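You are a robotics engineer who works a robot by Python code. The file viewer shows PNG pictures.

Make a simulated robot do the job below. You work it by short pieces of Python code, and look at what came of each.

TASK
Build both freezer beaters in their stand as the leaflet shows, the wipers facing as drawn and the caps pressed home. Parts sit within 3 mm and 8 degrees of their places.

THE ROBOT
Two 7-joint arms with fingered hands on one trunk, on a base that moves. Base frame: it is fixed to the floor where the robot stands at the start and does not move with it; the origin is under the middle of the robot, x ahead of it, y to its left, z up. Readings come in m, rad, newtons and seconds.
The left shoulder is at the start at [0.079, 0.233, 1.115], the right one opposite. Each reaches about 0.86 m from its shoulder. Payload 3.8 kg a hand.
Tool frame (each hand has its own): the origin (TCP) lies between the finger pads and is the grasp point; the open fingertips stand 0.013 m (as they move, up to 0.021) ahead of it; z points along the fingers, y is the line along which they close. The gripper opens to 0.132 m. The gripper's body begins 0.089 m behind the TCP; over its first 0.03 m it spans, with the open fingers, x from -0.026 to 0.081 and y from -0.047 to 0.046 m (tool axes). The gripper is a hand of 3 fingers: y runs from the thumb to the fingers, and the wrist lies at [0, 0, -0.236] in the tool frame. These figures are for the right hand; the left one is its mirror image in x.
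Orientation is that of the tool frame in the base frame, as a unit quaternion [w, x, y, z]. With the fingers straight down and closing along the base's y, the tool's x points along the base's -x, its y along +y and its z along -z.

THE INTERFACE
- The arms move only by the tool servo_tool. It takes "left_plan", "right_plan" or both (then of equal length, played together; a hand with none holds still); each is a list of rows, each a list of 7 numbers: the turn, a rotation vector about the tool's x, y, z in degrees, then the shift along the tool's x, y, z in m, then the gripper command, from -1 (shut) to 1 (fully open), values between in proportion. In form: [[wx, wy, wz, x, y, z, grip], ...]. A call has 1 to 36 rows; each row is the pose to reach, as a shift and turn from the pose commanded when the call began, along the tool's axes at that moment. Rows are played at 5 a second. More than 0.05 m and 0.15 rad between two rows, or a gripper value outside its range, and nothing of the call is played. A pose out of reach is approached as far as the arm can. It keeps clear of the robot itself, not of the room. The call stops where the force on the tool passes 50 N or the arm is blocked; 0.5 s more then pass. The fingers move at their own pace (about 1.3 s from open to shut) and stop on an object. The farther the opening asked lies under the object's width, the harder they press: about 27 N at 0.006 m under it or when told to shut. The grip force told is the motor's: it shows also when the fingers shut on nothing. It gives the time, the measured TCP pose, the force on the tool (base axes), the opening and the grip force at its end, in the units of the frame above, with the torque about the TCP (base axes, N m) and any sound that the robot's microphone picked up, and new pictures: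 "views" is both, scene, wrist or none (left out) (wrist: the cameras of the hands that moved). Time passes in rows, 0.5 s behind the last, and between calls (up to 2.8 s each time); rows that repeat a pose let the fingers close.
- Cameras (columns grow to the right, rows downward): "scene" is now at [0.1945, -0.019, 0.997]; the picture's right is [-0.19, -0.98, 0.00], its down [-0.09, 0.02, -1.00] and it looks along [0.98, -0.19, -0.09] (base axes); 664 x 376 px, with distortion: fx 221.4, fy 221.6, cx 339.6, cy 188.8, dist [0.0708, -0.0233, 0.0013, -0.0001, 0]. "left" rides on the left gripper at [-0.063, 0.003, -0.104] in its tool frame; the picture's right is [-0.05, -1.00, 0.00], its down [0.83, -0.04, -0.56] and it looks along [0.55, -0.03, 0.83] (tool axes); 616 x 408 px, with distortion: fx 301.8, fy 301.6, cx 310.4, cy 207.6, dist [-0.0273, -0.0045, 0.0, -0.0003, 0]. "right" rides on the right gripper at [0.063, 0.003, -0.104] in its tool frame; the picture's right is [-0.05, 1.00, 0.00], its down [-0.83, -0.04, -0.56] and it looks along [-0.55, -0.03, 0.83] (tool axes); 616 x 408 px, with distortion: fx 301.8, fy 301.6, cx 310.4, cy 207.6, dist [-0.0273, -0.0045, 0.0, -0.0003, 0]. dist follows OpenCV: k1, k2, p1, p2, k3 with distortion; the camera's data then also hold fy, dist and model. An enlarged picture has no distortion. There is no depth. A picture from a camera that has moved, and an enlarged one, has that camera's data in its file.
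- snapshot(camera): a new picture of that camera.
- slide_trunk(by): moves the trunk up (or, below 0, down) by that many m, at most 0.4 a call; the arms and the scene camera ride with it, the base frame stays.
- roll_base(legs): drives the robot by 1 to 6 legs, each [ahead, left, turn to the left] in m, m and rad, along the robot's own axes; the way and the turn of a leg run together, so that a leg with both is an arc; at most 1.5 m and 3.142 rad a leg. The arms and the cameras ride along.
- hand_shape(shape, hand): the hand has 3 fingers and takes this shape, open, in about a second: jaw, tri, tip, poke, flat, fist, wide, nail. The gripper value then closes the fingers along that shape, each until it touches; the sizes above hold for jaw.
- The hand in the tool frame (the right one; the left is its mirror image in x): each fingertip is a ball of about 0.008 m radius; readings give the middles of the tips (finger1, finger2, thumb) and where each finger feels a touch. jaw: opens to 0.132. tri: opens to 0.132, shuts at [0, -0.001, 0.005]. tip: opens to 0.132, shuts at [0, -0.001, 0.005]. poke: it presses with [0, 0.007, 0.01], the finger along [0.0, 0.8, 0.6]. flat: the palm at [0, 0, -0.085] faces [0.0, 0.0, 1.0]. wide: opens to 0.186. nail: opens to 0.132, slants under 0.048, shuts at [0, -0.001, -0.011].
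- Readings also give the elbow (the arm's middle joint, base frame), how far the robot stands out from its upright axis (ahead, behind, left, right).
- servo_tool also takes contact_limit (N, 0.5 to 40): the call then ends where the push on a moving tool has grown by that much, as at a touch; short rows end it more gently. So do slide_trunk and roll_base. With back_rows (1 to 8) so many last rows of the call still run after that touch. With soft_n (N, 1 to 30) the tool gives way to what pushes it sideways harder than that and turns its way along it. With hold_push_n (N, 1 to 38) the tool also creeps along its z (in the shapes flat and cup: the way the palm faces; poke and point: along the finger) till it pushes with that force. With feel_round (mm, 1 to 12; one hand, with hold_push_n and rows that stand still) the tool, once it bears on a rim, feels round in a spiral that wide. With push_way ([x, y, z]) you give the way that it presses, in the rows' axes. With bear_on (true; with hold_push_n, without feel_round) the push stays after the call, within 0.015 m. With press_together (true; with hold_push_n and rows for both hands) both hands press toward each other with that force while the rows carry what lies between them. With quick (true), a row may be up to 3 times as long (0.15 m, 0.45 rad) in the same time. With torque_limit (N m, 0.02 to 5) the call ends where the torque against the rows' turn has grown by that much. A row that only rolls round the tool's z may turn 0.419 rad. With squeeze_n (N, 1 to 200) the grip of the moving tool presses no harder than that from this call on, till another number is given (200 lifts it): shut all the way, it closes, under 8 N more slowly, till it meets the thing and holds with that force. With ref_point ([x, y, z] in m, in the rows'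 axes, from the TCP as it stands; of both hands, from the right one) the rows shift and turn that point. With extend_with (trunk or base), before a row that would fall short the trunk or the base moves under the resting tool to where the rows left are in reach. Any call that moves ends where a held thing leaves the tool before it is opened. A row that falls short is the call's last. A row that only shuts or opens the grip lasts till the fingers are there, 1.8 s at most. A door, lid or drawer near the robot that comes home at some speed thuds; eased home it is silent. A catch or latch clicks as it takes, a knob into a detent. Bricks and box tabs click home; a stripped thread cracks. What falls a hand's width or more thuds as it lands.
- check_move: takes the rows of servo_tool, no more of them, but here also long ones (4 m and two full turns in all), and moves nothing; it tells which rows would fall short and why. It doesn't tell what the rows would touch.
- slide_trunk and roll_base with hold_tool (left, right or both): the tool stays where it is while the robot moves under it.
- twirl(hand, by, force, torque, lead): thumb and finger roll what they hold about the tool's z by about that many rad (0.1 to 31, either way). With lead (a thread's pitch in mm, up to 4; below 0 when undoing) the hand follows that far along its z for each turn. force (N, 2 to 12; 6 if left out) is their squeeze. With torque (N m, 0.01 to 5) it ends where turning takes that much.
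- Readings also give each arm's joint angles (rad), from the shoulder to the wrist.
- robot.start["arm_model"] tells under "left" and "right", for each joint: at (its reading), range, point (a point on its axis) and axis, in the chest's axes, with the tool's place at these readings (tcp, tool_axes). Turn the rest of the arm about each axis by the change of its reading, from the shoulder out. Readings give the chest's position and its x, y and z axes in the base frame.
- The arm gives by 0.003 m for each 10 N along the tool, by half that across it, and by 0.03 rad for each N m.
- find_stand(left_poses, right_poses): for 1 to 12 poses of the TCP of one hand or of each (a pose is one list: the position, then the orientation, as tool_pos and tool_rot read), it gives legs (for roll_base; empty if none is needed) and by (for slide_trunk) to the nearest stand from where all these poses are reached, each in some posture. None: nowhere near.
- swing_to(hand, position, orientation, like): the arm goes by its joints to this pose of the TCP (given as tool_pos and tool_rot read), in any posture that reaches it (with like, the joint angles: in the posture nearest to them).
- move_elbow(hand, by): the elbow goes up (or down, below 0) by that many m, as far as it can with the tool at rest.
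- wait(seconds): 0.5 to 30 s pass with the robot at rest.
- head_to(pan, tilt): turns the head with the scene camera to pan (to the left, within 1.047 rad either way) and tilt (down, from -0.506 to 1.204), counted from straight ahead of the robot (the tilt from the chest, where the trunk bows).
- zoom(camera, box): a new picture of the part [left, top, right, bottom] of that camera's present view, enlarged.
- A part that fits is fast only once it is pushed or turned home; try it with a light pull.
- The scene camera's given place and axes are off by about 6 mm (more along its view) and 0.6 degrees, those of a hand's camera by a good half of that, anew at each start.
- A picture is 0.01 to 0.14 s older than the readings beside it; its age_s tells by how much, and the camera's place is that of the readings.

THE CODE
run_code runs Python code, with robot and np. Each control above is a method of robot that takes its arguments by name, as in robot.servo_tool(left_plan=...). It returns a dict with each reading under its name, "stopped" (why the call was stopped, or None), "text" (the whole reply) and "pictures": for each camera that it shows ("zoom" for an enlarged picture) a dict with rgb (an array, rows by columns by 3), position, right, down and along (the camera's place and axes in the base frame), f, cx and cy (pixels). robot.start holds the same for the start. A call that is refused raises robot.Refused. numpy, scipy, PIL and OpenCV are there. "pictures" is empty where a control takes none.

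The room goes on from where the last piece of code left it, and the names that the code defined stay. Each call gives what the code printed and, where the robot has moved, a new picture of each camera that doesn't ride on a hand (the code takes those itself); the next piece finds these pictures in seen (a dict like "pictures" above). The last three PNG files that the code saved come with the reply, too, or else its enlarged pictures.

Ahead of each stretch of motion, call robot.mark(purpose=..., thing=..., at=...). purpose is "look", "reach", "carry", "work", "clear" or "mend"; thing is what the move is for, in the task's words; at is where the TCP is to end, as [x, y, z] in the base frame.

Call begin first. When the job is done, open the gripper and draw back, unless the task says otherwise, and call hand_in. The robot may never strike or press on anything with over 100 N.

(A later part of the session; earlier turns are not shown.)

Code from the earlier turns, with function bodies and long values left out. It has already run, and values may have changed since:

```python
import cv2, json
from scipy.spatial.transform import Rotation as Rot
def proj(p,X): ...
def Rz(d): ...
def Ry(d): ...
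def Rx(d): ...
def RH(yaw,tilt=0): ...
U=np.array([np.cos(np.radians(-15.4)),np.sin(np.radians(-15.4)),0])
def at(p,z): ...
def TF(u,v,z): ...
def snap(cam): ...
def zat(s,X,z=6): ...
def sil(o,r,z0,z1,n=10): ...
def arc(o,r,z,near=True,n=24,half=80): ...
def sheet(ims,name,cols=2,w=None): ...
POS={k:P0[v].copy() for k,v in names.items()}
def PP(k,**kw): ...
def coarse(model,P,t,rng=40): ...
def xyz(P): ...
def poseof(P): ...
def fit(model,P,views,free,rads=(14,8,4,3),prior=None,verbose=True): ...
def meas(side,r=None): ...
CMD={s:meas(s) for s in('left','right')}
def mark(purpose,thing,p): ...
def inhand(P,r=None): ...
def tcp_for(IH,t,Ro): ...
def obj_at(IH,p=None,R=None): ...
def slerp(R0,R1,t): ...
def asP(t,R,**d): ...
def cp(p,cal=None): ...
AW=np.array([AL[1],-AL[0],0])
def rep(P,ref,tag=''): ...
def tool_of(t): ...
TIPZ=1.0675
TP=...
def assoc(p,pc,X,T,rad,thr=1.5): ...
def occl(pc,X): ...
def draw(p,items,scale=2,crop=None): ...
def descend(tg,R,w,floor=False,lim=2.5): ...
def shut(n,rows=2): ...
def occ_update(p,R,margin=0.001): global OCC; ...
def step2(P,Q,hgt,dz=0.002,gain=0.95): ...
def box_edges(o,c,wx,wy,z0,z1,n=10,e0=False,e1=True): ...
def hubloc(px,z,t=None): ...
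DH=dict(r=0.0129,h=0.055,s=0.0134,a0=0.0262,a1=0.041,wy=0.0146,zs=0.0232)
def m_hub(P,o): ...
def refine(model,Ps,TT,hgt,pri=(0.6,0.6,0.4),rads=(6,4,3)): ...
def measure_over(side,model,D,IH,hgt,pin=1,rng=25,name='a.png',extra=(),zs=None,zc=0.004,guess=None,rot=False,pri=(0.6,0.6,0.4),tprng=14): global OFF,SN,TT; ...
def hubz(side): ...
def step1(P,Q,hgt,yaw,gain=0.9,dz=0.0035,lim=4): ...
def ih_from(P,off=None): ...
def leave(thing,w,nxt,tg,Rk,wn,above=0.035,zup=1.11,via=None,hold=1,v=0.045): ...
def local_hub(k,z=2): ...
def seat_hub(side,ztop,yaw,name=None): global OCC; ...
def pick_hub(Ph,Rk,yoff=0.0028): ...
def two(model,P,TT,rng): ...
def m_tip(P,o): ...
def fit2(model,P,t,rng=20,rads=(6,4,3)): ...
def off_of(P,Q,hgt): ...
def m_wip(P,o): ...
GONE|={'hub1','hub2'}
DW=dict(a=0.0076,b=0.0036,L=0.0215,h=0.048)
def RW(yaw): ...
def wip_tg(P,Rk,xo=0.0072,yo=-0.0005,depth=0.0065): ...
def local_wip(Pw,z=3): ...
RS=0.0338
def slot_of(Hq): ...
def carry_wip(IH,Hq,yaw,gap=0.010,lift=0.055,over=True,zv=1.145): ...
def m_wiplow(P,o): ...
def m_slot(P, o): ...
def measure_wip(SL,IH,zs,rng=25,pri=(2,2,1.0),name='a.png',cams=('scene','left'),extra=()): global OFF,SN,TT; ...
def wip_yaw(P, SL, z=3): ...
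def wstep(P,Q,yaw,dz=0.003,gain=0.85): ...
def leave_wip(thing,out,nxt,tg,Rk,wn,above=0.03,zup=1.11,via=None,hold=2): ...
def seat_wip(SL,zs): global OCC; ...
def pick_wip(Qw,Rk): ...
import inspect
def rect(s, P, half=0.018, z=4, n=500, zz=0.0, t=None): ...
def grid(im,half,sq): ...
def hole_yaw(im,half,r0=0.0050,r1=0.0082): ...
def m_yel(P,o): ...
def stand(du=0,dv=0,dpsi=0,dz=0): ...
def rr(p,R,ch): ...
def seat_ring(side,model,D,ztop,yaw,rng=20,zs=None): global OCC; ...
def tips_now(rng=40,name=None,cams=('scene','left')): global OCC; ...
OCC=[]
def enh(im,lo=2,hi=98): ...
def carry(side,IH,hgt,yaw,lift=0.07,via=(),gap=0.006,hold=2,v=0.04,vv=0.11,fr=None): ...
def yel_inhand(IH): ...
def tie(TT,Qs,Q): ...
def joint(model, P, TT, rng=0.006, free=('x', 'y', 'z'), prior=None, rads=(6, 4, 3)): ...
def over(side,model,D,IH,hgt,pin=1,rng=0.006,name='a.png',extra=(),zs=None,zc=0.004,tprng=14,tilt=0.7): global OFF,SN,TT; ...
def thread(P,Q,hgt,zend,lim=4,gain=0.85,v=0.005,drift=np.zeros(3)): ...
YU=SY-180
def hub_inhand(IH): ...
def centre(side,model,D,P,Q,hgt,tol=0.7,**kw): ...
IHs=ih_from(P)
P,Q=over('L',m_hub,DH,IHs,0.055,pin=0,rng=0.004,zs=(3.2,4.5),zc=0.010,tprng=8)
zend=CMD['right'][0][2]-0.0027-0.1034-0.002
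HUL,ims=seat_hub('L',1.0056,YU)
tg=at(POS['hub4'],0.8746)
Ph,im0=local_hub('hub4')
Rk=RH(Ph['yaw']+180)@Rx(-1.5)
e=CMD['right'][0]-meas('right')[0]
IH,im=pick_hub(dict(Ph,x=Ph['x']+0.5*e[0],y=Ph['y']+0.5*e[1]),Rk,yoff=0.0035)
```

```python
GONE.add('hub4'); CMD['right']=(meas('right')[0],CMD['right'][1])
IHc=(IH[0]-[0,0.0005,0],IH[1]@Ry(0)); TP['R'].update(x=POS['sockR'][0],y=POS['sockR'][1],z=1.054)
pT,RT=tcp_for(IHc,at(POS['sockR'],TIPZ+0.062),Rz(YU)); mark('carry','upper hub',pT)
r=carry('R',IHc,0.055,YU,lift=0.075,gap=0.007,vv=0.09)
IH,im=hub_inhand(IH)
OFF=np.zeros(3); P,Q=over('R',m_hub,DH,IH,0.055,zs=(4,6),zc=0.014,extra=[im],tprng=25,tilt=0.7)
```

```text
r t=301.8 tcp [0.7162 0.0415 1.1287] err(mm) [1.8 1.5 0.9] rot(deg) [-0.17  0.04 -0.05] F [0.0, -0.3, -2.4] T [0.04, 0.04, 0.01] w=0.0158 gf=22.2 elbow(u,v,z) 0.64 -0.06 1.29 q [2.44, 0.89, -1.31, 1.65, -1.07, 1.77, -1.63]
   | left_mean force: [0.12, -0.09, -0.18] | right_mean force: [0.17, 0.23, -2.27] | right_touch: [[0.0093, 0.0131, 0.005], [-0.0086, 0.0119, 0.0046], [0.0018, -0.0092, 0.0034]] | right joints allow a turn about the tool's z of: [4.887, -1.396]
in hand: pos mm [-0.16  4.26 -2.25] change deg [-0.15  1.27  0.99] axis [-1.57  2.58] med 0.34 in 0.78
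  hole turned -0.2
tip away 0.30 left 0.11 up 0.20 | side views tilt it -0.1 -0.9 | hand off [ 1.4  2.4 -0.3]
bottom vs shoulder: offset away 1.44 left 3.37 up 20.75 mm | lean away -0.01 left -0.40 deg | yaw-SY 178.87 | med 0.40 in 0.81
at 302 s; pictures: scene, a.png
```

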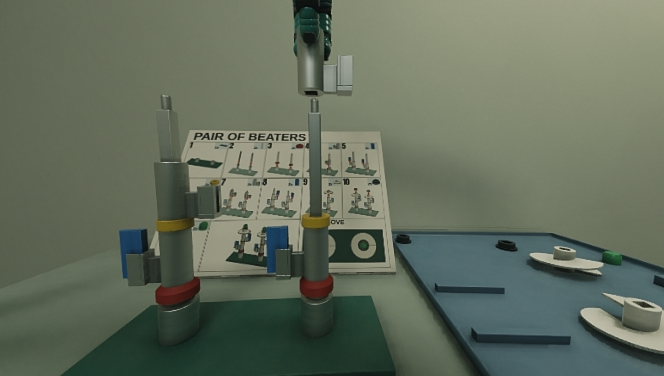

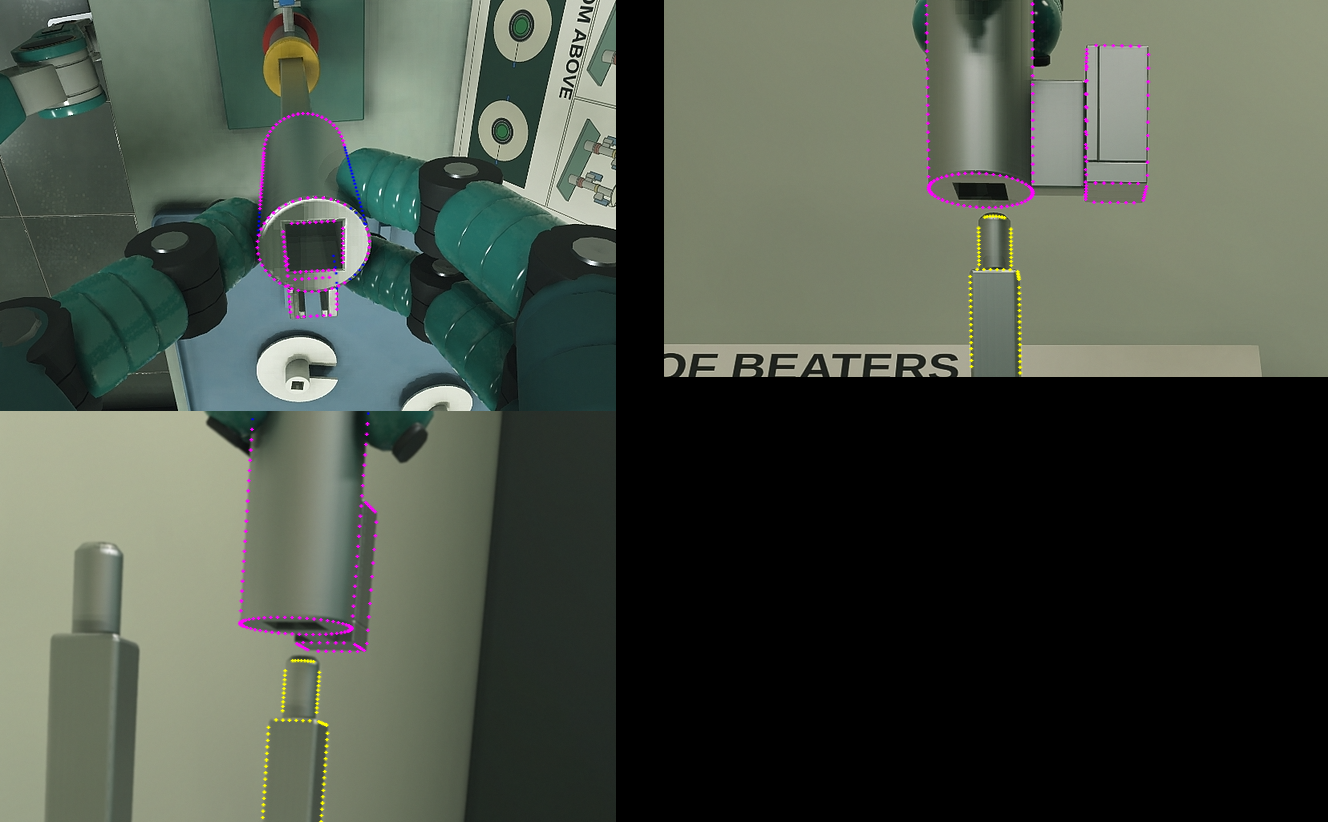

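```python
IHs=ih_from(P); r=step1(P,Q,0.055,YU,gain=0.85,dz=0.003)
P,Q=over('R',m_hub,DH,IHs,0.055,pin=0,rng=0.004,zs=(4,6),zc=0.010,tprng=8,name='b.png')
P,Q=centre('R',m_hub,DH,P,Q,0.055,tol=1.05,zs=(4,6),zc=0.010,name='b.png')
zend=CMD['right'][0][2]-off_of(P,Q,0.055)[2]*0.001-0.1034-0.002
r=thread(P,Q,0.055,zend,lim=5,gain=0.8)
HUR,ims=seat_hub('R',1.0056,YU); sheet(ims,'a.png',2)
```

```text
r t=304.2 tcp [0.7143 0.039  1.1094] err(mm) [ 1.6  1.3 -0.7] rot(deg) [-0.11  0.15 -0.21] F [0.1, -0.3, -2.0] T [0.0, -0.03, 0.0] w=0.0158 gf=22.5 elbow(u,v,z) 0.65 -0.06 1.28 q [2.41, 0.91, -1.31, 1.7, -1.09, 1.74, -1.63]
   | right_touch: [[0.0095, 0.0125, 0.0049], [-0.0098, 0.0117, 0.0046], [0.0018, -0.0106, 0.0043]] | right joints allow a turn about the tool's z of: [4.887, -1.396]
tip away 0.23 left 0.13 up 0.20 | side views tilt it -0.1 0.1 | hand off [ 1.3  1.9 -0.3]
bottom vs shoulder: offset away 0.21 left 0.04 up 3.00 mm | lean away 0.12 left -0.14 deg | yaw-SY 180.00 | med 0.56 in 0.77
r t=310.1 tcp [0.7158 0.0392 1.0028] err(mm) [3.3 1.5 1.1] rot(deg) [-0.11  0.15 -0.21] F [0.3, -0.1, 2.2] T [-0.01, 0.03, 0.02] w=0.0164 gf=22.3 elbow(u,v,z) 0.67 -0.07 1.24 q [2.26, 0.91, -1.39, 1.89, -1.24, 1.56, -1.54]
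   | right_touch: [[0.0089, 0.0129, 0.0052], [-0.0089, 0.0126, 0.004], [0.0006, -0.0102, 0.004]] | right joints allow a turn about the tool's z of: [4.887, -1.396]
went down 108.4 of 108.4 mm
hub R offset away -0.35 left 0.59 up 0.14 mm | lean away -1.33 left 0.21 deg | yaw-SY 179.46 | med 0.53 in 0.86
at 310 s; pictures: scene, b.png, a.png
```

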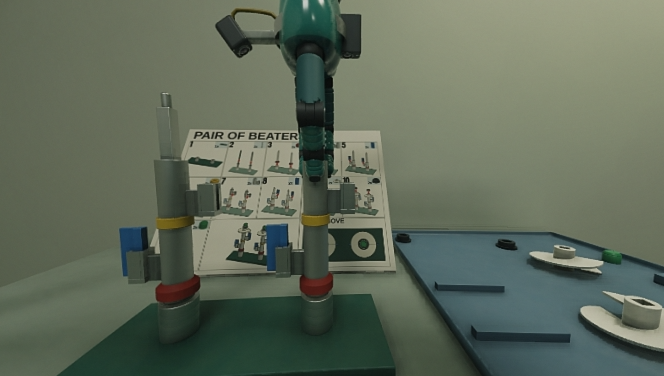

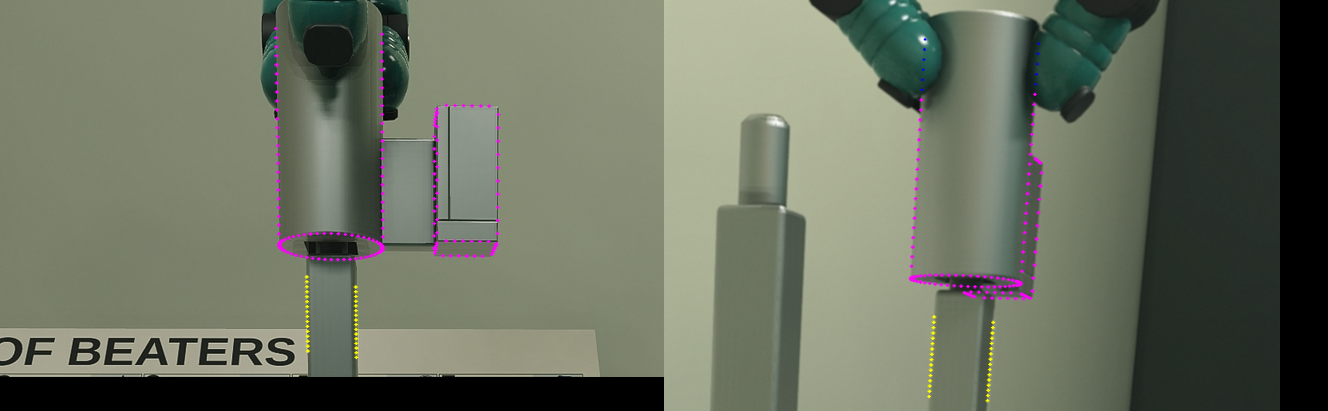

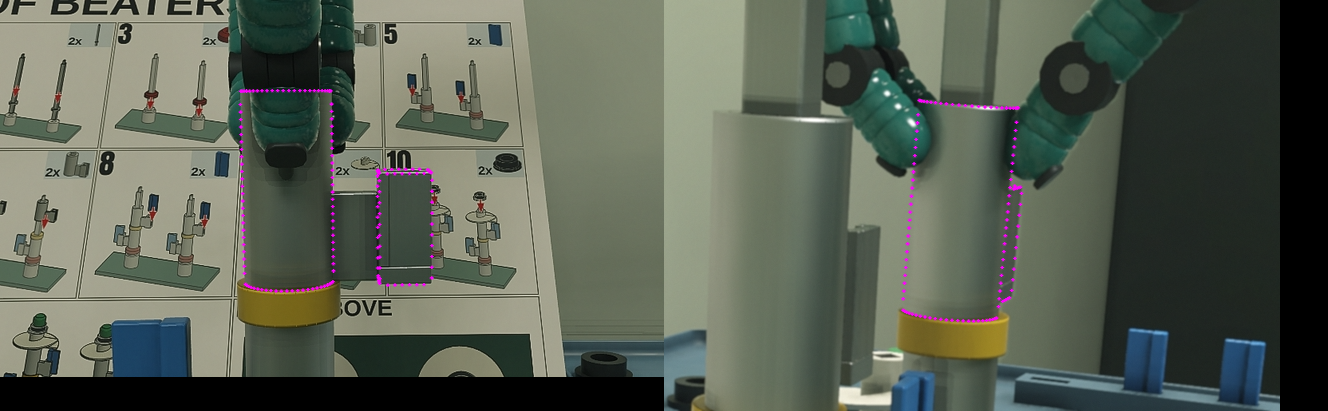

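```python
Rk=RW(-15.5); Pw=dict(PP('wip3'),yaw=-15.5,rx=0.,ry=0.,vis=0.033,**DW); Pw['z']=0.8716
tg=wip_tg(Pw,Rk,xo=0.0085,yo=0.0008,depth=0.006)
r=leave('upper hub',0.036,'upper wiper',tg,Rk,0.02,above=0.03,zup=1.112,via=TF(0.70,0.06,1.112),hold=2)
Qw,im0=local_wip(Pw)
HUL,ims=seat_hub('L',1.0056,YU); HUR,ims2=seat_hub('R',1.0056,YU); TIPn=tips_now()
sheet([im0,snap('right')['rgb']]+ims2,'a.png',2)
print(RS,DW)
```

```text
r t=311.7 tcp [0.7158 0.0392 1.0031] err(mm) [3.3 1.5 1.4] rot(deg) [-0.11  0.15 -0.21] F [0.1, 0.2, -0.8] T [-0.02, 0.02, 0.0] w=0.0354 gf=0.0 elbow(u,v,z) 0.67 -0.07 1.24 q [2.26, 0.91, -1.39, 1.89, -1.24, 1.56, -1.54]
   | left_mean force: [0.07, 0.11, 0.03] | right_mean force: [0.02, -0.16, -0.18] | right joints allow a turn about the tool's z of: [4.887, -1.396]
r t=317.2 tcp [ 0.6226 -0.4672  0.8996] err(mm) [ 1.6  0.7 -0.3] rot(deg) [-0.27 -0.04 -0.08] F [0.1, -0.6, 0.1] T [-0.02, 0.05, 0.01] w=0.0209 gf=0.0 elbow(u,v,z) 0.45 -0.33 1.20 q [2.0, 2.02, -1.79, 1.83, -1.47, 1.43, -1.17]
   | left_mean force: [0.29, 0.64, -0.21] | right_mean force: [-0.21, -0.45, 0.04] | right joints allow a turn about the tool's z of: [4.189, -1.745]
shift mm [ 1.1 -2.2  0. ]  x=0.6133 y=-0.4691 z=0.8716 yaw=-15.43 rx=-0.29 ry=-2.80 vis=0.0330 a=0.0076 b=0.0036 L=0.0215 h=0.0480 _med=0.38 _n=93.00 _in=0.84
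hub L offset away 0.24 left -0.53 up -0.04 mm | lean away -0.02 left -0.18 deg | yaw-SY 179.64 | med 0.30 in 0.96
hub R offset away 1.02 left -0.11 up -0.08 mm | lean away -0.03 left -0.13 deg | yaw-SY 179.38 | med 0.31 in 0.84
L tip away 0.48 left -0.31 up -0.42 [0.9, 0.9] [1.0536 1.0536]
R tip away 0.66 left -0.16 up 0.40 [0.59, 0.88] [1.0544 1.0529]
0.0338 {'a': 0.0076, 'b': 0.0036, 'L': 0.0215, 'h': 0.048}
at 317 s; pictures: scene, a.png
```

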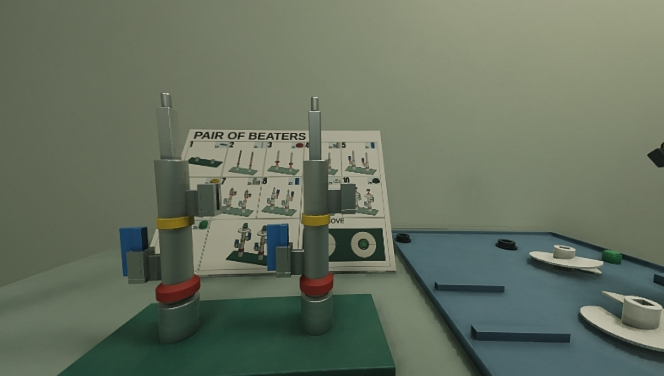

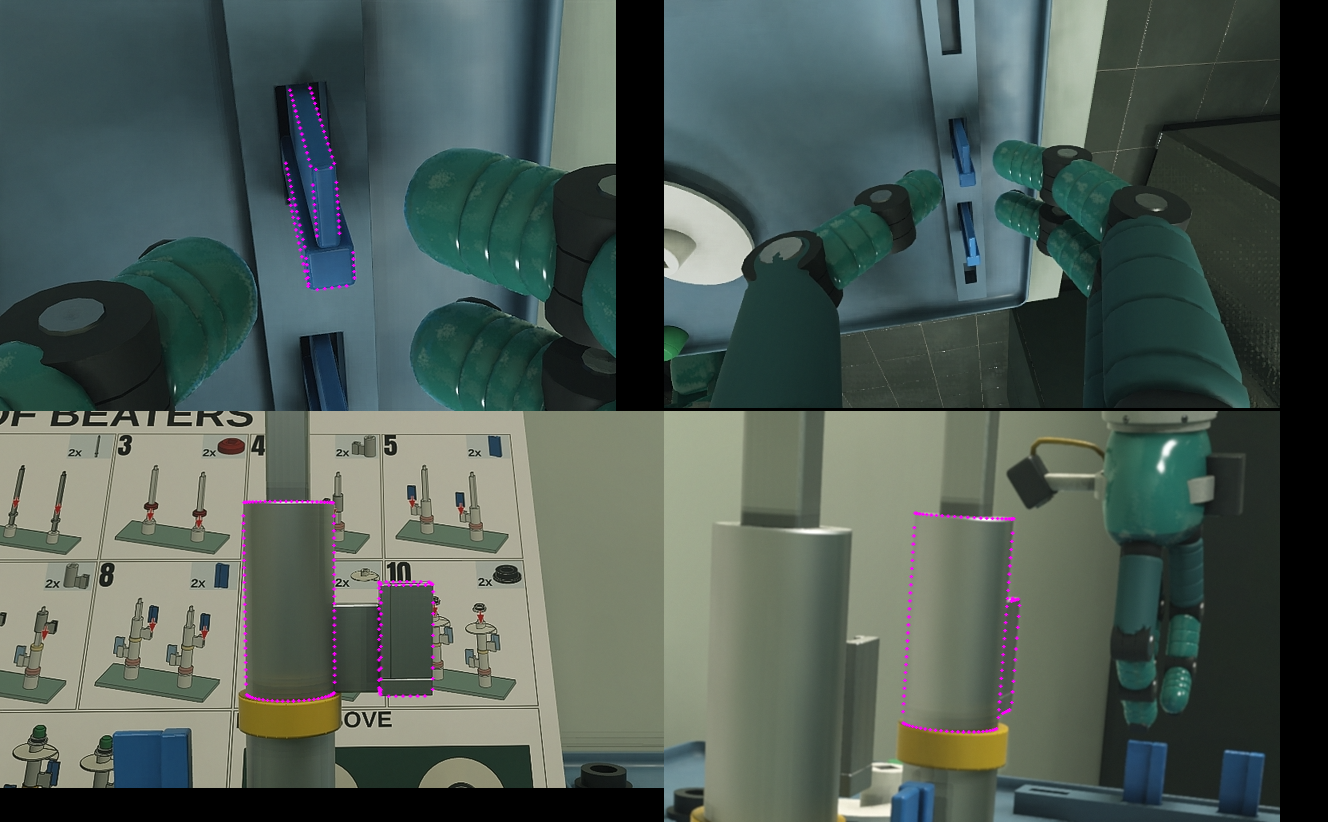

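```python
Pw,ih,im0=pick_wip(Qw,Rk)
assert abs(ih[1]-0.001)<0.003 and -0.011<ih[0]<-0.005,ih
r=shut(8,rows=3)
s=snap('right'); sheet([im0,zat(s,xyz(Pw)+U*0.007-[0,0,0.012],3)['rgb']],'a.png',2)
```

```text
r t=318.9 tcp [ 0.6231 -0.469   0.8699] err(mm) [ 1.6  1.3 -0. ] rot(deg) [-0.27 -0.04 -0.08] F [-0.4, -0.3, -0.1] T [-0.01, 0.0, -0.02] w=0.0209 gf=0.1 elbow(u,v,z) 0.46 -0.33 1.19 q [1.95, 2.0, -1.83, 1.83, -1.48, 1.33, -1.16]
   | right joints allow a turn about the tool's z of: [4.014, -1.745]
before closing, wiper in hand mm [-8.8  2.1 -1.1] 0.8681318681318682
r t=320.6 tcp [ 0.6231 -0.4691  0.8696] err(mm) [ 1.6  1.2 -0.3] rot(deg) [-0.29 -0.17 -0.18] F [0.7, -0.4, 0.6] T [-0.01, 0.01, 0.01] w=0.0011 gf=8.1 elbow(u,v,z) 0.46 -0.33 1.19 q [1.95, 2.0, -1.83, 1.83, -1.48, 1.33, -1.16]
   | left_mean force: [0.16, -0.04, 0.0] | right_mean force: [0.18, -0.14, 0.22] | right_touch: [[0.0088, 0.0035, 0.0047], [-0.0106, 0.0034, 0.0054], [-0.0018, -0.0032, 0.0057]] | right joints allow a turn about the tool's z of: [4.014, -1.745]
   tips [[0.0114, 0.0076, 0.0045], [-0.0118, 0.0089, 0.0048], [0.0, -0.0095, 0.0047]]
at 321 s; pictures: scene, a.png
```

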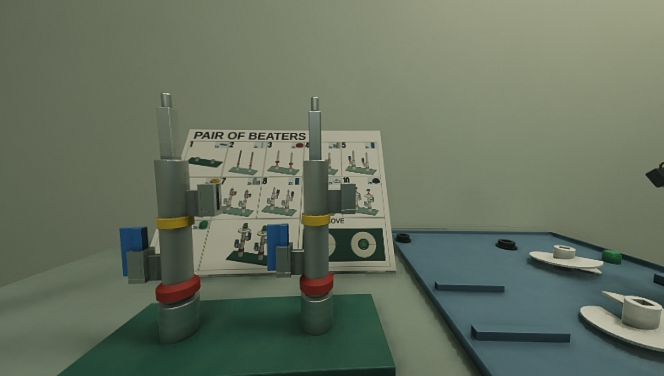

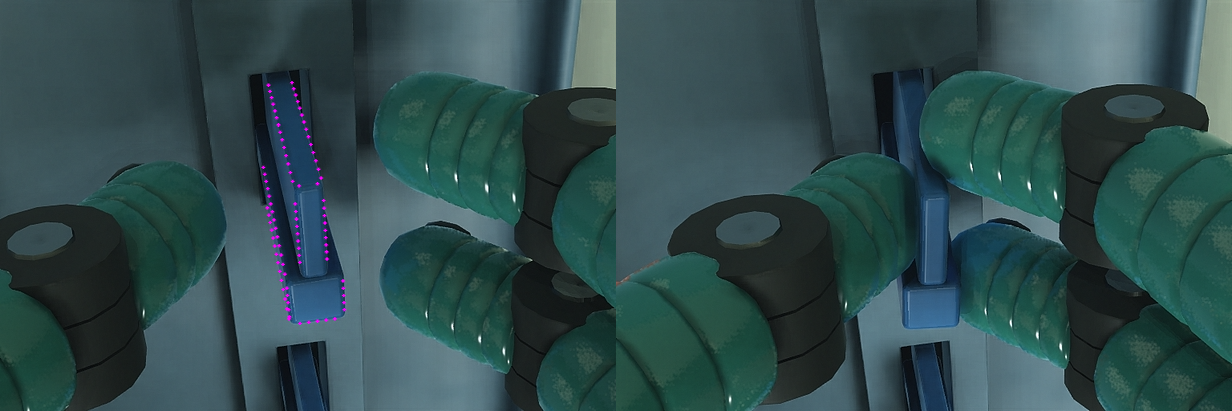

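```python
GONE.add('wip3'); IH0=inhand(Pw); IH0=(IH0[0]-[0,0.0008,0],IH0[1]); print((IH0[0]*1000).round(1))
CMD['right']=(meas('right')[0],CMD['right'][1])
s_,Rs=slot_of(HUL); pT,RT=tcp_for(IH0,s_+[0,0,0.058],Rz(YU)); mark('carry','upper wiper of the left beater',pT)
r,pT=carry_wip(IH0,HUL,YU,zv=1.14)
SLq=asP(s_,Rs); SN={c:snap(c) for c in('scene','left','right')}; pc,Rc=meas('right'); Pp=asP(*obj_at(IH0,pc,Rc),**DW); occ_update(pc,Rc)
TT=[zat(SN[c],s_+[0,0,0.008]+Rs[:,0]*0.004,z) for c,z in(('scene',5),('left',6),('right',3))]
sheet([draw(t,[(m_wip,Pp),(m_slot,SLq)],1) for t in TT]+[TT[2]['rgb']],'a.png',2)
```

```text
[-9.9  1.1 -1.4]
r t=326.2 tcp [0.7402 0.1327 1.0376] err(mm) [ 1.4  0.6 -0.8] rot(deg) [ 0.17  0.02 -0.15] F [0.2, 0.1, 0.9] T [0.02, 0.01, -0.01] w=0.0009 gf=8.0 elbow(u,v,z) 0.65 0.03 1.28 q [2.47, 0.64, -1.64, 1.42, -0.87, 1.48, 1.37]
   | left_mean force: [0.37, -0.07, -0.02] | right_mean force: [-0.07, 0.0, -0.13] | right_touch: [[0.0064, 0.0027, 0.0057], [-0.0112, 0.0027, 0.0052], [-0.0028, -0.0033, 0.0043]] | right joints allow a turn about the tool's z of: [2.094, -4.538]
at 326 s; pictures: scene, a.png
```

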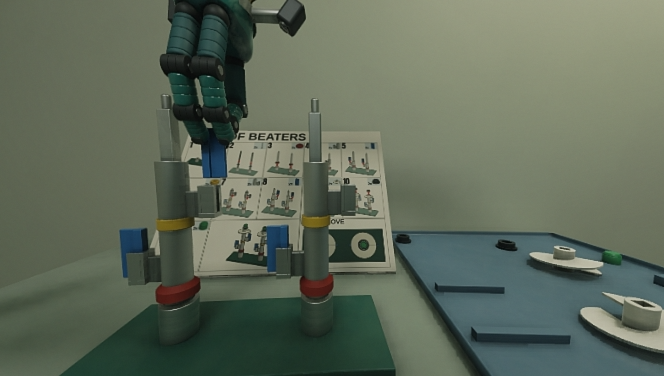

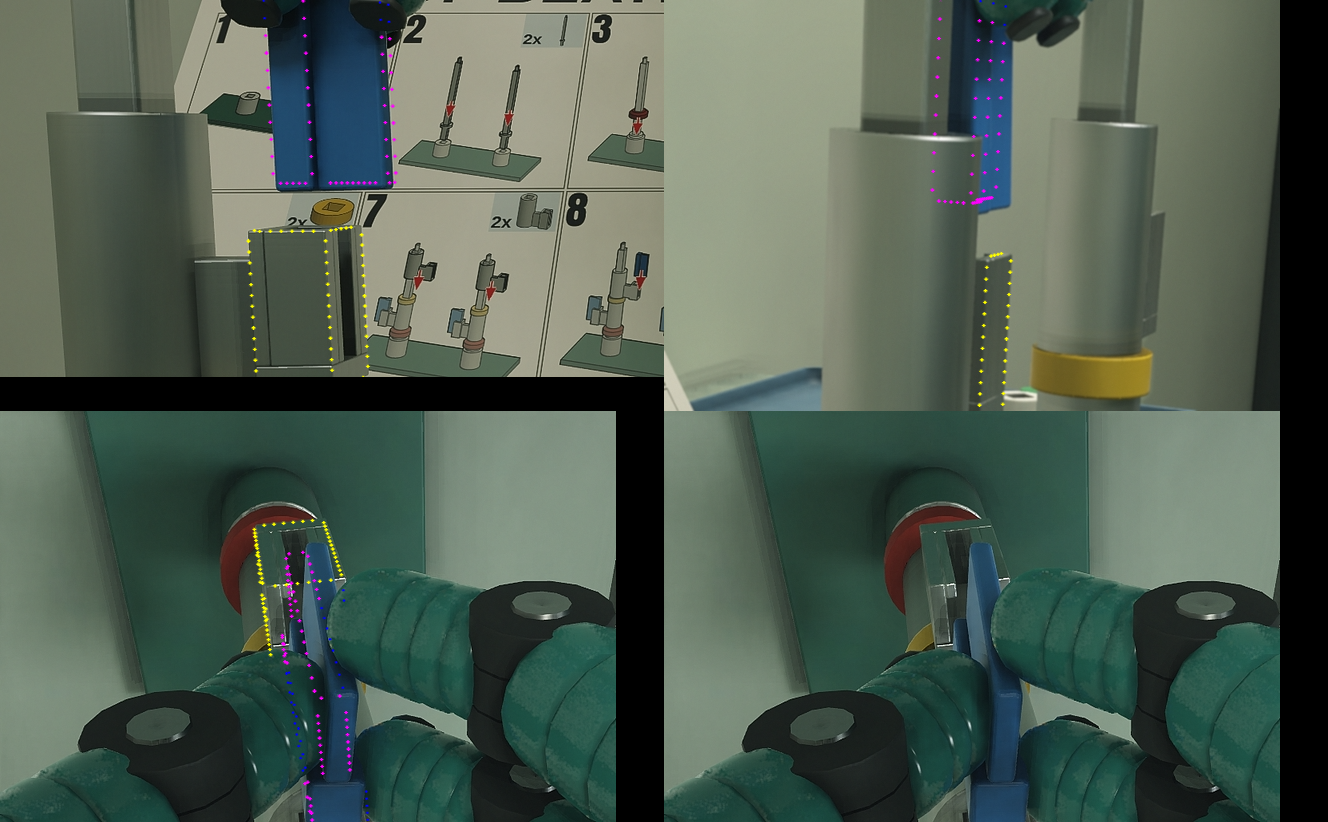

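```python
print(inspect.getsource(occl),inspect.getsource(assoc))
def occ_stack(side,ztop=1.0056):
    s_=POS['sock'+side]; return np.array([[s_[0],s_[1],z,0.0138] for z in np.arange(0.90,ztop-0.008,0.004)]+[[s_[0],s_[1],z,0.0085] for z in np.arange(ztop,1.064,0.003)])
def m_slot2(P,o):
    E=m_slot(P,o)
    return E
def overw(side,SL,IH,zs=(5,6,3),name='a.png',pri=(3,3,2),rng=0.005,first=True):
    global SN,TT,OFF,OCC
    cams=('scene','left','right'); SN={c:snap(c) for c in cams}; pc,Rc=CMD['right']; pc=pc+OFF; Pp=asP(*obj_at(IH,pc,Rc),**DW); t0,Rs=poseof(SL)
    TT=[zat(SN[c],t0+[0,0,0.008]+Rs[:,0]*0.004,z) for c,z in zip(cams,zs)]
    pt,Rt=tool_of(SN['right']); occ_update(pt,Rt,0.0005); O_r=OCC; occ_update(pc,Rc,0.0005); O_s=OCC
    # slot in each view (the wiper hides part of it from the hand camera)
    Hq=asP(t0-Rs@np.array([RS,0,-0.0232]),Rs,**DH); Qs=[]
    for t,c in zip(TT,cams):
        OCC=O_r if c=='right' else O_s
        if c=='left':
            mh=lambda P,o:[e for e in sil(o,0.0129,-0.05,-0.002,24)]+[arc(o,0.0129,0)]+m_hub(P,o)[1:]
            q=fit(mh,coarse(mh,Hq,t,14),[t],['x','y','z'],rads=(5,3,2.5),verbose=False,prior={'y':0.001}); Qs.append(dict(SL,_in=q['_in'],**dict(zip('xyz',t0+xyz(q)-xyz(Hq)))))
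        else:
            q=coarse(m_slot,SL,t,14); fr=['y','z'] if c=='scene' else ['x','y']; Qs.append(fit(m_slot,q,[t],fr,rads=(5,3,2.5),verbose=False))
    tie(TT,Qs,SL); print('slot fits',[round(q['_in'],2) for q in Qs],'shifts',[((xyz(q)-t0)*1000).round(1) for q in Qs])
    # the wiper in the hand camera, free to turn
    OCC=O_r; P0=asP(*obj_at(IH,pt,Rt),**DW); best=None
    for a in((-5,-2.5,0,2.5,5) if first else (0,)):
        tq,Rq=poseof(P0); c0=tq-Rq[:,2]*0.007; R2=Rq@Rx(a); Pa=asP(c0+R2[:,2]*0.007,R2,**DW)
        Pa=fit(m_wip,coarse(m_wip,Pa,TT[2],12),[TT[2]],['x','y','rx','yaw'],rads=(7,4,3),verbose=False); sc=Pa['_in']*Pa['_n']
        if best is None or sc>best[0]: best=(sc,Pa)
    P=asP(*poseof(best[1]),**DW)
    # slide it along the hand camera's ray and the blade to meet the head camera's view, then all three views
    OCC=O_s; Ps=coarse(m_wiplow,P,TT[0],30); d=xyz(Ps)-xyz(P); d-=AW*(d@AW); P.update(dict(zip('xyz',xyz(P)+d)))
    OCC=np.vstack([O_r,occ_stack(side)]); VW=[(TT[0],m_wiplow),(TT[1],m_wiplow),(TT[2],m_wip)]
    P=fit(m_wip,P,VW,['x','y','z','rx','ry','yaw'],rads=(7,5,3,2.5),verbose=False,prior=dict(zip(('rx','ry','yaw'),pri)))
    OFF=pc+xyz(P)-xyz(Pp)-CMD['right'][0]
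    t,R=poseof(P); b=t-R[:,2]*0.048; rep(dict(P,x=b[0],y=b[1],z=b[2]),t0,'bottom vs slot:')
    sheet([draw(t,[(m,P),(m_slot,SL)],1) for t,m in VW],name,2)
    return P,SL
OFF=np.zeros(3); P,Q=overw('L',SLq,IH0)
```

```text
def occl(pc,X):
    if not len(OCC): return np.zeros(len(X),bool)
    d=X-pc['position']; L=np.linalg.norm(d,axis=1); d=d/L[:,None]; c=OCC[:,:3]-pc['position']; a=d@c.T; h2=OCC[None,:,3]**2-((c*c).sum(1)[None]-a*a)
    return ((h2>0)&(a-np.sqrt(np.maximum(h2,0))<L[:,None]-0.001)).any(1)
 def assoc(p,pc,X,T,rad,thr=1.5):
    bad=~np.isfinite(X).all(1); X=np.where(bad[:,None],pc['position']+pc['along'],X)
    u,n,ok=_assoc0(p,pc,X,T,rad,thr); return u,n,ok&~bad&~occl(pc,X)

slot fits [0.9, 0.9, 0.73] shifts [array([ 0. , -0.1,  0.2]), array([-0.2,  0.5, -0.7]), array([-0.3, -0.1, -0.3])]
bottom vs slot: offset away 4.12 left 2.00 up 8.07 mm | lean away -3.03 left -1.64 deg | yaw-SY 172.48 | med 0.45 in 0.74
at 326 s; pictures: a.png
```

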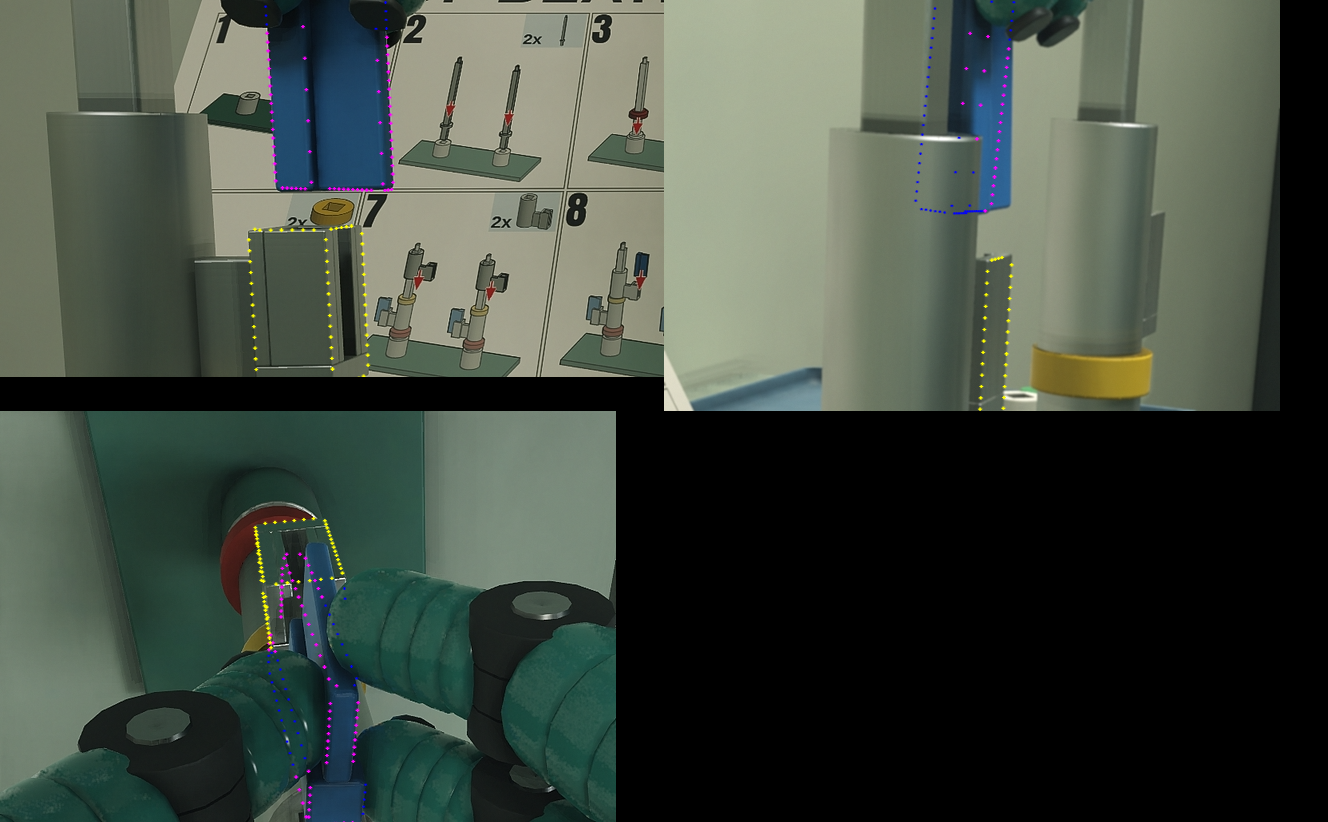

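```python
from scipy.optimize import minimize
def blue_score(t,occ_extra=None):
    im=cv2.GaussianBlur(t['rgb'].astype(np.float32),(0,0),0.8)+1; r_,g_,b_=im[...,0],im[...,1],im[...,2]
    blue=(b_>1.22*g_)&(b_>1.9*r_); fing=((g_>1.55*r_)&(~blue))|((im.max(2)<45)&~blue)
    S=np.where(blue,1.,np.where(fing,0.,-1.)).astype(np.float32)
    if occ_extra is not None: S[(occ_extra>0)&~blue]=0
    return S
def wip_mask(P,pc,shape,ss=4):
    t,R=poseof(P); a=P['a']/2; b=P['b']/2; L=P['L']-a; M=np.zeros(shape,np.uint8)
    for xs,ys in(((-a,a),(-a,a)),((0,L),(-b,b))):
        C=np.array([[x,y,z] for x in xs for y in ys for z in(0,-P['h'])])@R.T+t; uv=proj(pc,C)
        cv2.fillConvexPoly(M,cv2.convexHull(np.round(uv*16).astype(np.int32)),255,cv2.LINE_AA,4)
    return M
def stack_mask(side,t):
    pc=cp(t); M=np.zeros(t['rgb'].shape[:2],np.uint8); s_=POS['sock'+side]; an=np.linspace(0,2*np.pi,24)
    for r_,z0,z1 in((0.0135,0.95,1.006),(0.0082,1.0,1.055)):
        C=np.array([[s_[0]+r_*np.cos(a),s_[1]+r_*np.sin(a),z] for a in an for z in(z0,z1)]); cv2.fillConvexPoly(M,cv2.convexHull(np.round(proj(pc,C)).astype(np.int32)),255)
    return M
def mask_fit(side,P,TT,pri=(4,4,4)):
    Ss=[blue_score(t,stack_mask(side,t) if t['cam']=='left' else None) for t in TT]; pcs=[cp(t) for t in TT]; t0,R0=poseof(P)
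    wt=[(np.linalg.norm(t0-pc['position'])/pc['f']*1000)**2 for pc in pcs]
    def mk(x):
        R=R0@Rot.from_rotvec(np.radians(x[3:]*2)).as_matrix(); return asP(t0-R0[:,2]*0.024+R0@x[:3]*0.001+R[:,2]*0.024,R,**DW)
    def cost(x):
        Pq=mk(x); return -sum(w*float((S*wip_mask(Pq,pc,S.shape)).sum())/255 for S,pc,w in zip(Ss,pcs,wt))+2*((x[3:]*2/np.array(pri))**2).sum()
    x=np.zeros(6)
    for st in(2,0.7): x=minimize(cost,x,method='Nelder-Mead',options=dict(initial_simplex=x+np.vstack([np.zeros(6),np.eye(6)*st]),xatol=0.03,fatol=0.05,maxfev=700)).x
    return mk(x)
def overw(side,SL,IH,zs=(5,6,3),name='a.png',pri=(4,4,4)):
    global SN,TT,OFF,OCC
    cams=('scene','left','right'); SN={c:snap(c) for c in cams}; pc,Rc=CMD['right']; pc=pc+OFF; Pp=asP(*obj_at(IH,pc,Rc),**DW); t0,Rs=poseof(SL)
    TT=[zat(SN[c],t0+[0,0,dz]+Rs[:,0]*0.004,z) for c,z,dz in zip(cams,zs,(0.012,0.018,0.028))]
    pt,Rt=tool_of(SN['right']); occ_update(pt,Rt,0.0005); O_r=OCC; occ_update(pc,Rc,0.0005); O_s=OCC
    Hq=asP(t0-Rs@np.array([RS,0,-0.0232]),Rs,**DH); Qs=[]
    for t,c in zip(TT,cams):
        OCC=O_r if c=='right' else O_s
        if c=='left':
            mh=lambda P,o:[e for e in sil(o,0.0129,-0.05,-0.002,24)]+[arc(o,0.0129,0)]+m_hub(P,o)[1:]
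            q=fit(mh,coarse(mh,Hq,t,14),[t],['x','y','z'],rads=(5,3,2.5),verbose=False,prior={'y':0.001}); Qs.append(dict(SL,_in=q['_in'],**dict(zip('xyz',t0+xyz(q)-xyz(Hq)))))
        else:
            q=coarse(m_slot,SL,t,14); fr=['y','z'] if c=='scene' else ['x','y']; Qs.append(fit(m_slot,q,[t],fr,rads=(5,3,2.5),verbose=False))
    tie(TT,Qs,SL); print('slot fits',[round(q['_in'],2) for q in Qs],'shifts',[((xyz(q)-t0)*1000).round(1) for q in Qs])
    P=mask_fit(side,Pp,TT,pri); t,R=poseof(P); b=t-R[:,2]*0.048; rep(dict(P,x=b[0],y=b[1],z=b[2]),t0,'by outline:    ')
    OCC=np.vstack([O_r,occ_stack(side)]); VW=[(TT[0],m_wiplow),(TT[1],m_wiplow),(TT[2],m_wip)]
    P=fit(m_wip,P,VW,['x','y','z','rx','ry','yaw'],rads=(4,3,2.5),verbose=False,prior={'rx':1,'ry':1,'yaw':1})
    OFF=pc+xyz(P)-xyz(Pp)-CMD['right'][0]
    t,R=poseof(P); b=t-R[:,2]*0.048; rep(dict(P,x=b[0],y=b[1],z=b[2]),t0,'bottom vs slot:')
    sheet([draw(t,[(m,P),(m_slot,SL)],1) for t,m in VW],name,2)
    return P,SL
OFF=np.zeros(3); P,Q=overw('L',SLq,IH0)
```

```text
slot fits [0.89, 0.83, 0.69] shifts [array([ 0. , -0.1,  0.3]), array([-0.2,  0.6, -0.7]), array([-0.3, -0.1, -0.2])]
by outline:     offset away 0.72 left 0.92 up 7.77 mm | lean away 1.38 left 0.45 deg | yaw-SY 172.96 | med 0.00 in 0.00
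bottom vs slot: offset away 1.00 left 0.14 up 7.23 mm | lean away 1.06 left 1.65 deg | yaw-SY 171.84 | med 0.87 in 0.55
at 326 s; pictures: a.png
```

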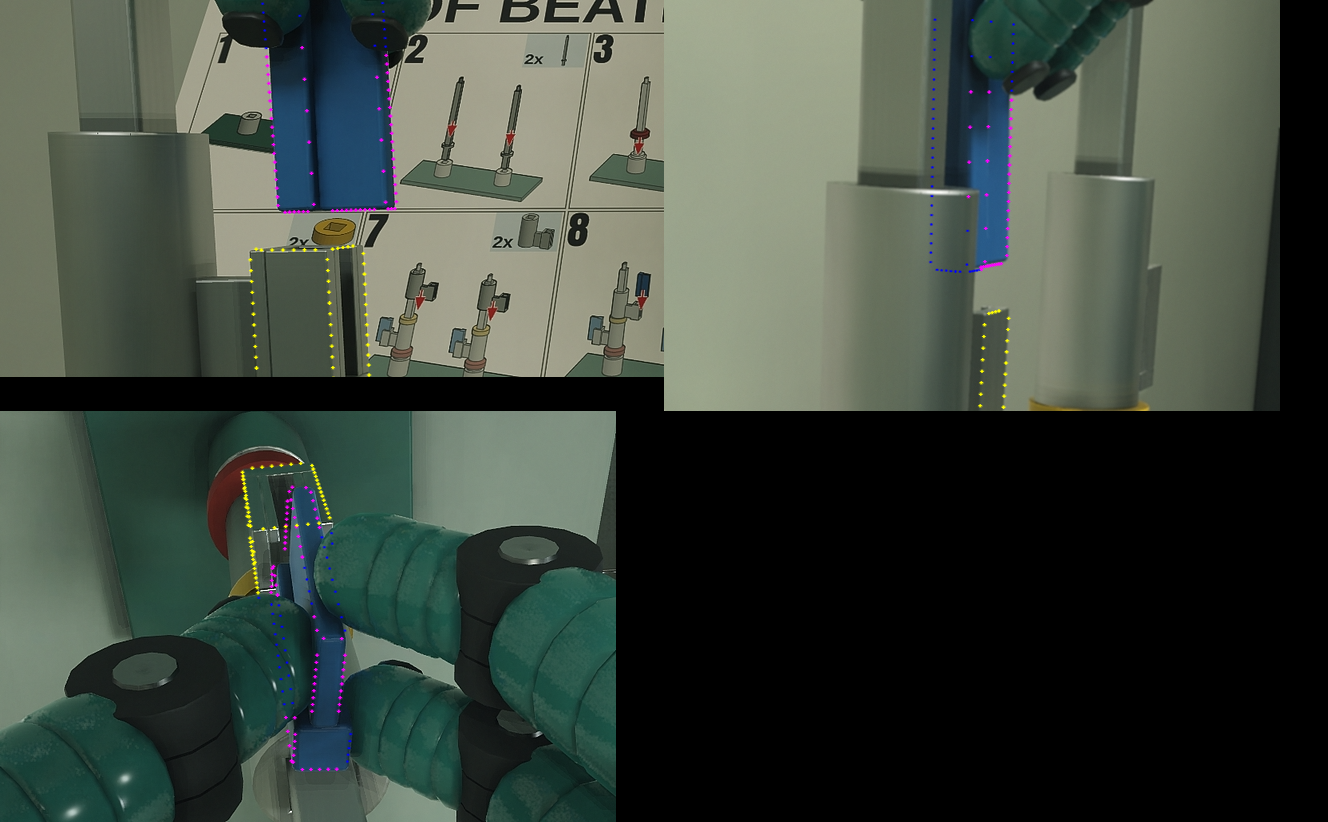

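```python
def meanP(A,B):
    (ta,Ra),(tb,Rb)=poseof(A),poseof(B); return asP((ta+tb)/2,slerp(Ra,Rb,0.5),**DW)
pc,Rc=CMD['right']; Pm=mask_fit('L',P,TT); P2=meanP(P,Pm); OFF=OFF+0; IHs=ih_from(P2)
YS=np.degrees(np.arctan2(Rs[1,0],Rs[0,0])); print(YS)
r=wstep(P2,Q,YS,dz=0.004)
P,Q=overw('L',SLq,IHs,pri=(3,3,3))
```

```text
-102.75669016215025
r t=327.8 tcp [0.7377 0.1308 1.0342] err(mm) [-0.5 -0.1 -0.5] rot(deg) [ 0.03 -0.43 -0.13] F [-0.2, 0.1, -0.4] T [-0.01, 0.01, 0.0] w=0.0009 gf=7.9 elbow(u,v,z) 0.65 0.02 1.28 q [2.48, 0.64, -1.63, 1.44, -0.89, 1.47, 1.23]
   | right_touch: [[0.007, 0.0029, 0.0052], [-0.0109, 0.0029, 0.0054], [-0.0022, -0.0028, 0.0047]] | right joints allow a turn about the tool's z of: [2.269, -4.363]
slot fits [0.96, 0.87, 0.79] shifts [array([ 0.1, -0. ,  0.3]), array([-0.3,  0.6, -0.7]), array([ 0.3, -0.2, -0.1])]
by outline:     offset away -0.23 left -0.26 up 4.81 mm | lean away 0.14 left 0.12 deg | yaw-SY -179.38 | med 0.00 in 0.00
bottom vs slot: offset away -0.12 left -0.80 up 4.40 mm | lean away -0.12 left -0.10 deg | yaw-SY 179.91 | med 0.55 in 0.64
at 328 s; pictures: scene, a.png
```

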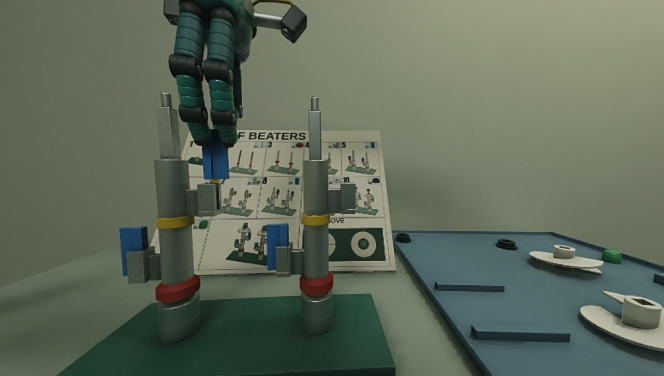

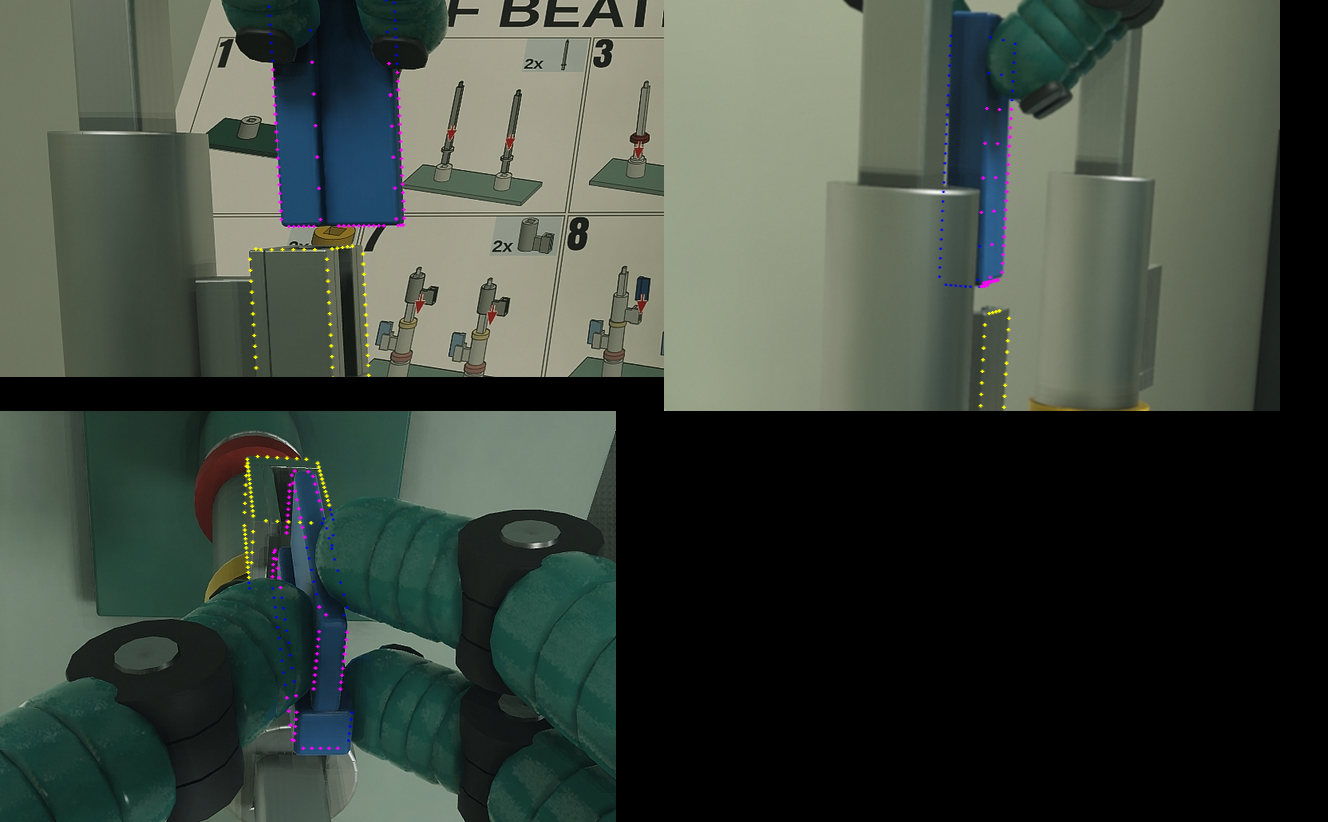

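```python
zend=CMD['right'][0][2]-0.0045-0.020
r=thread(P,Q,0.048,zend,lim=3,v=0.004,gain=0.7)
SN={c:snap(c) for c in('scene','right')}
sheet([zat(SN[c],xyz(Q)+[0,0,0.005],z)['rgb'] for c,z in(('scene',4.5),('right',3))],'a.png')
```

```text
r t=330.8 tcp [0.7386 0.1313 1.0071] err(mm) [ 0.2 -0.2 -3.1] rot(deg) [-0.06 -0.34 -0.37] F [0.0, 1.1, -0.7] T [-0.01, -0.02, -0.01] w=0.0008 gf=7.6 elbow(u,v,z) 0.65 0.02 1.27 q [2.44, 0.64, -1.65, 1.48, -0.92, 1.42, 1.25]
   | right_touch: [[0.0073, 0.0033, 0.0037], [-0.011, 0.002, 0.0049], [-0.0022, -0.0032, 0.0034]] | right joints allow a turn about the tool's z of: [2.269, -4.363]
went down 24.5 of 24.5 mm
at 331 s; pictures: scene, a.png
```

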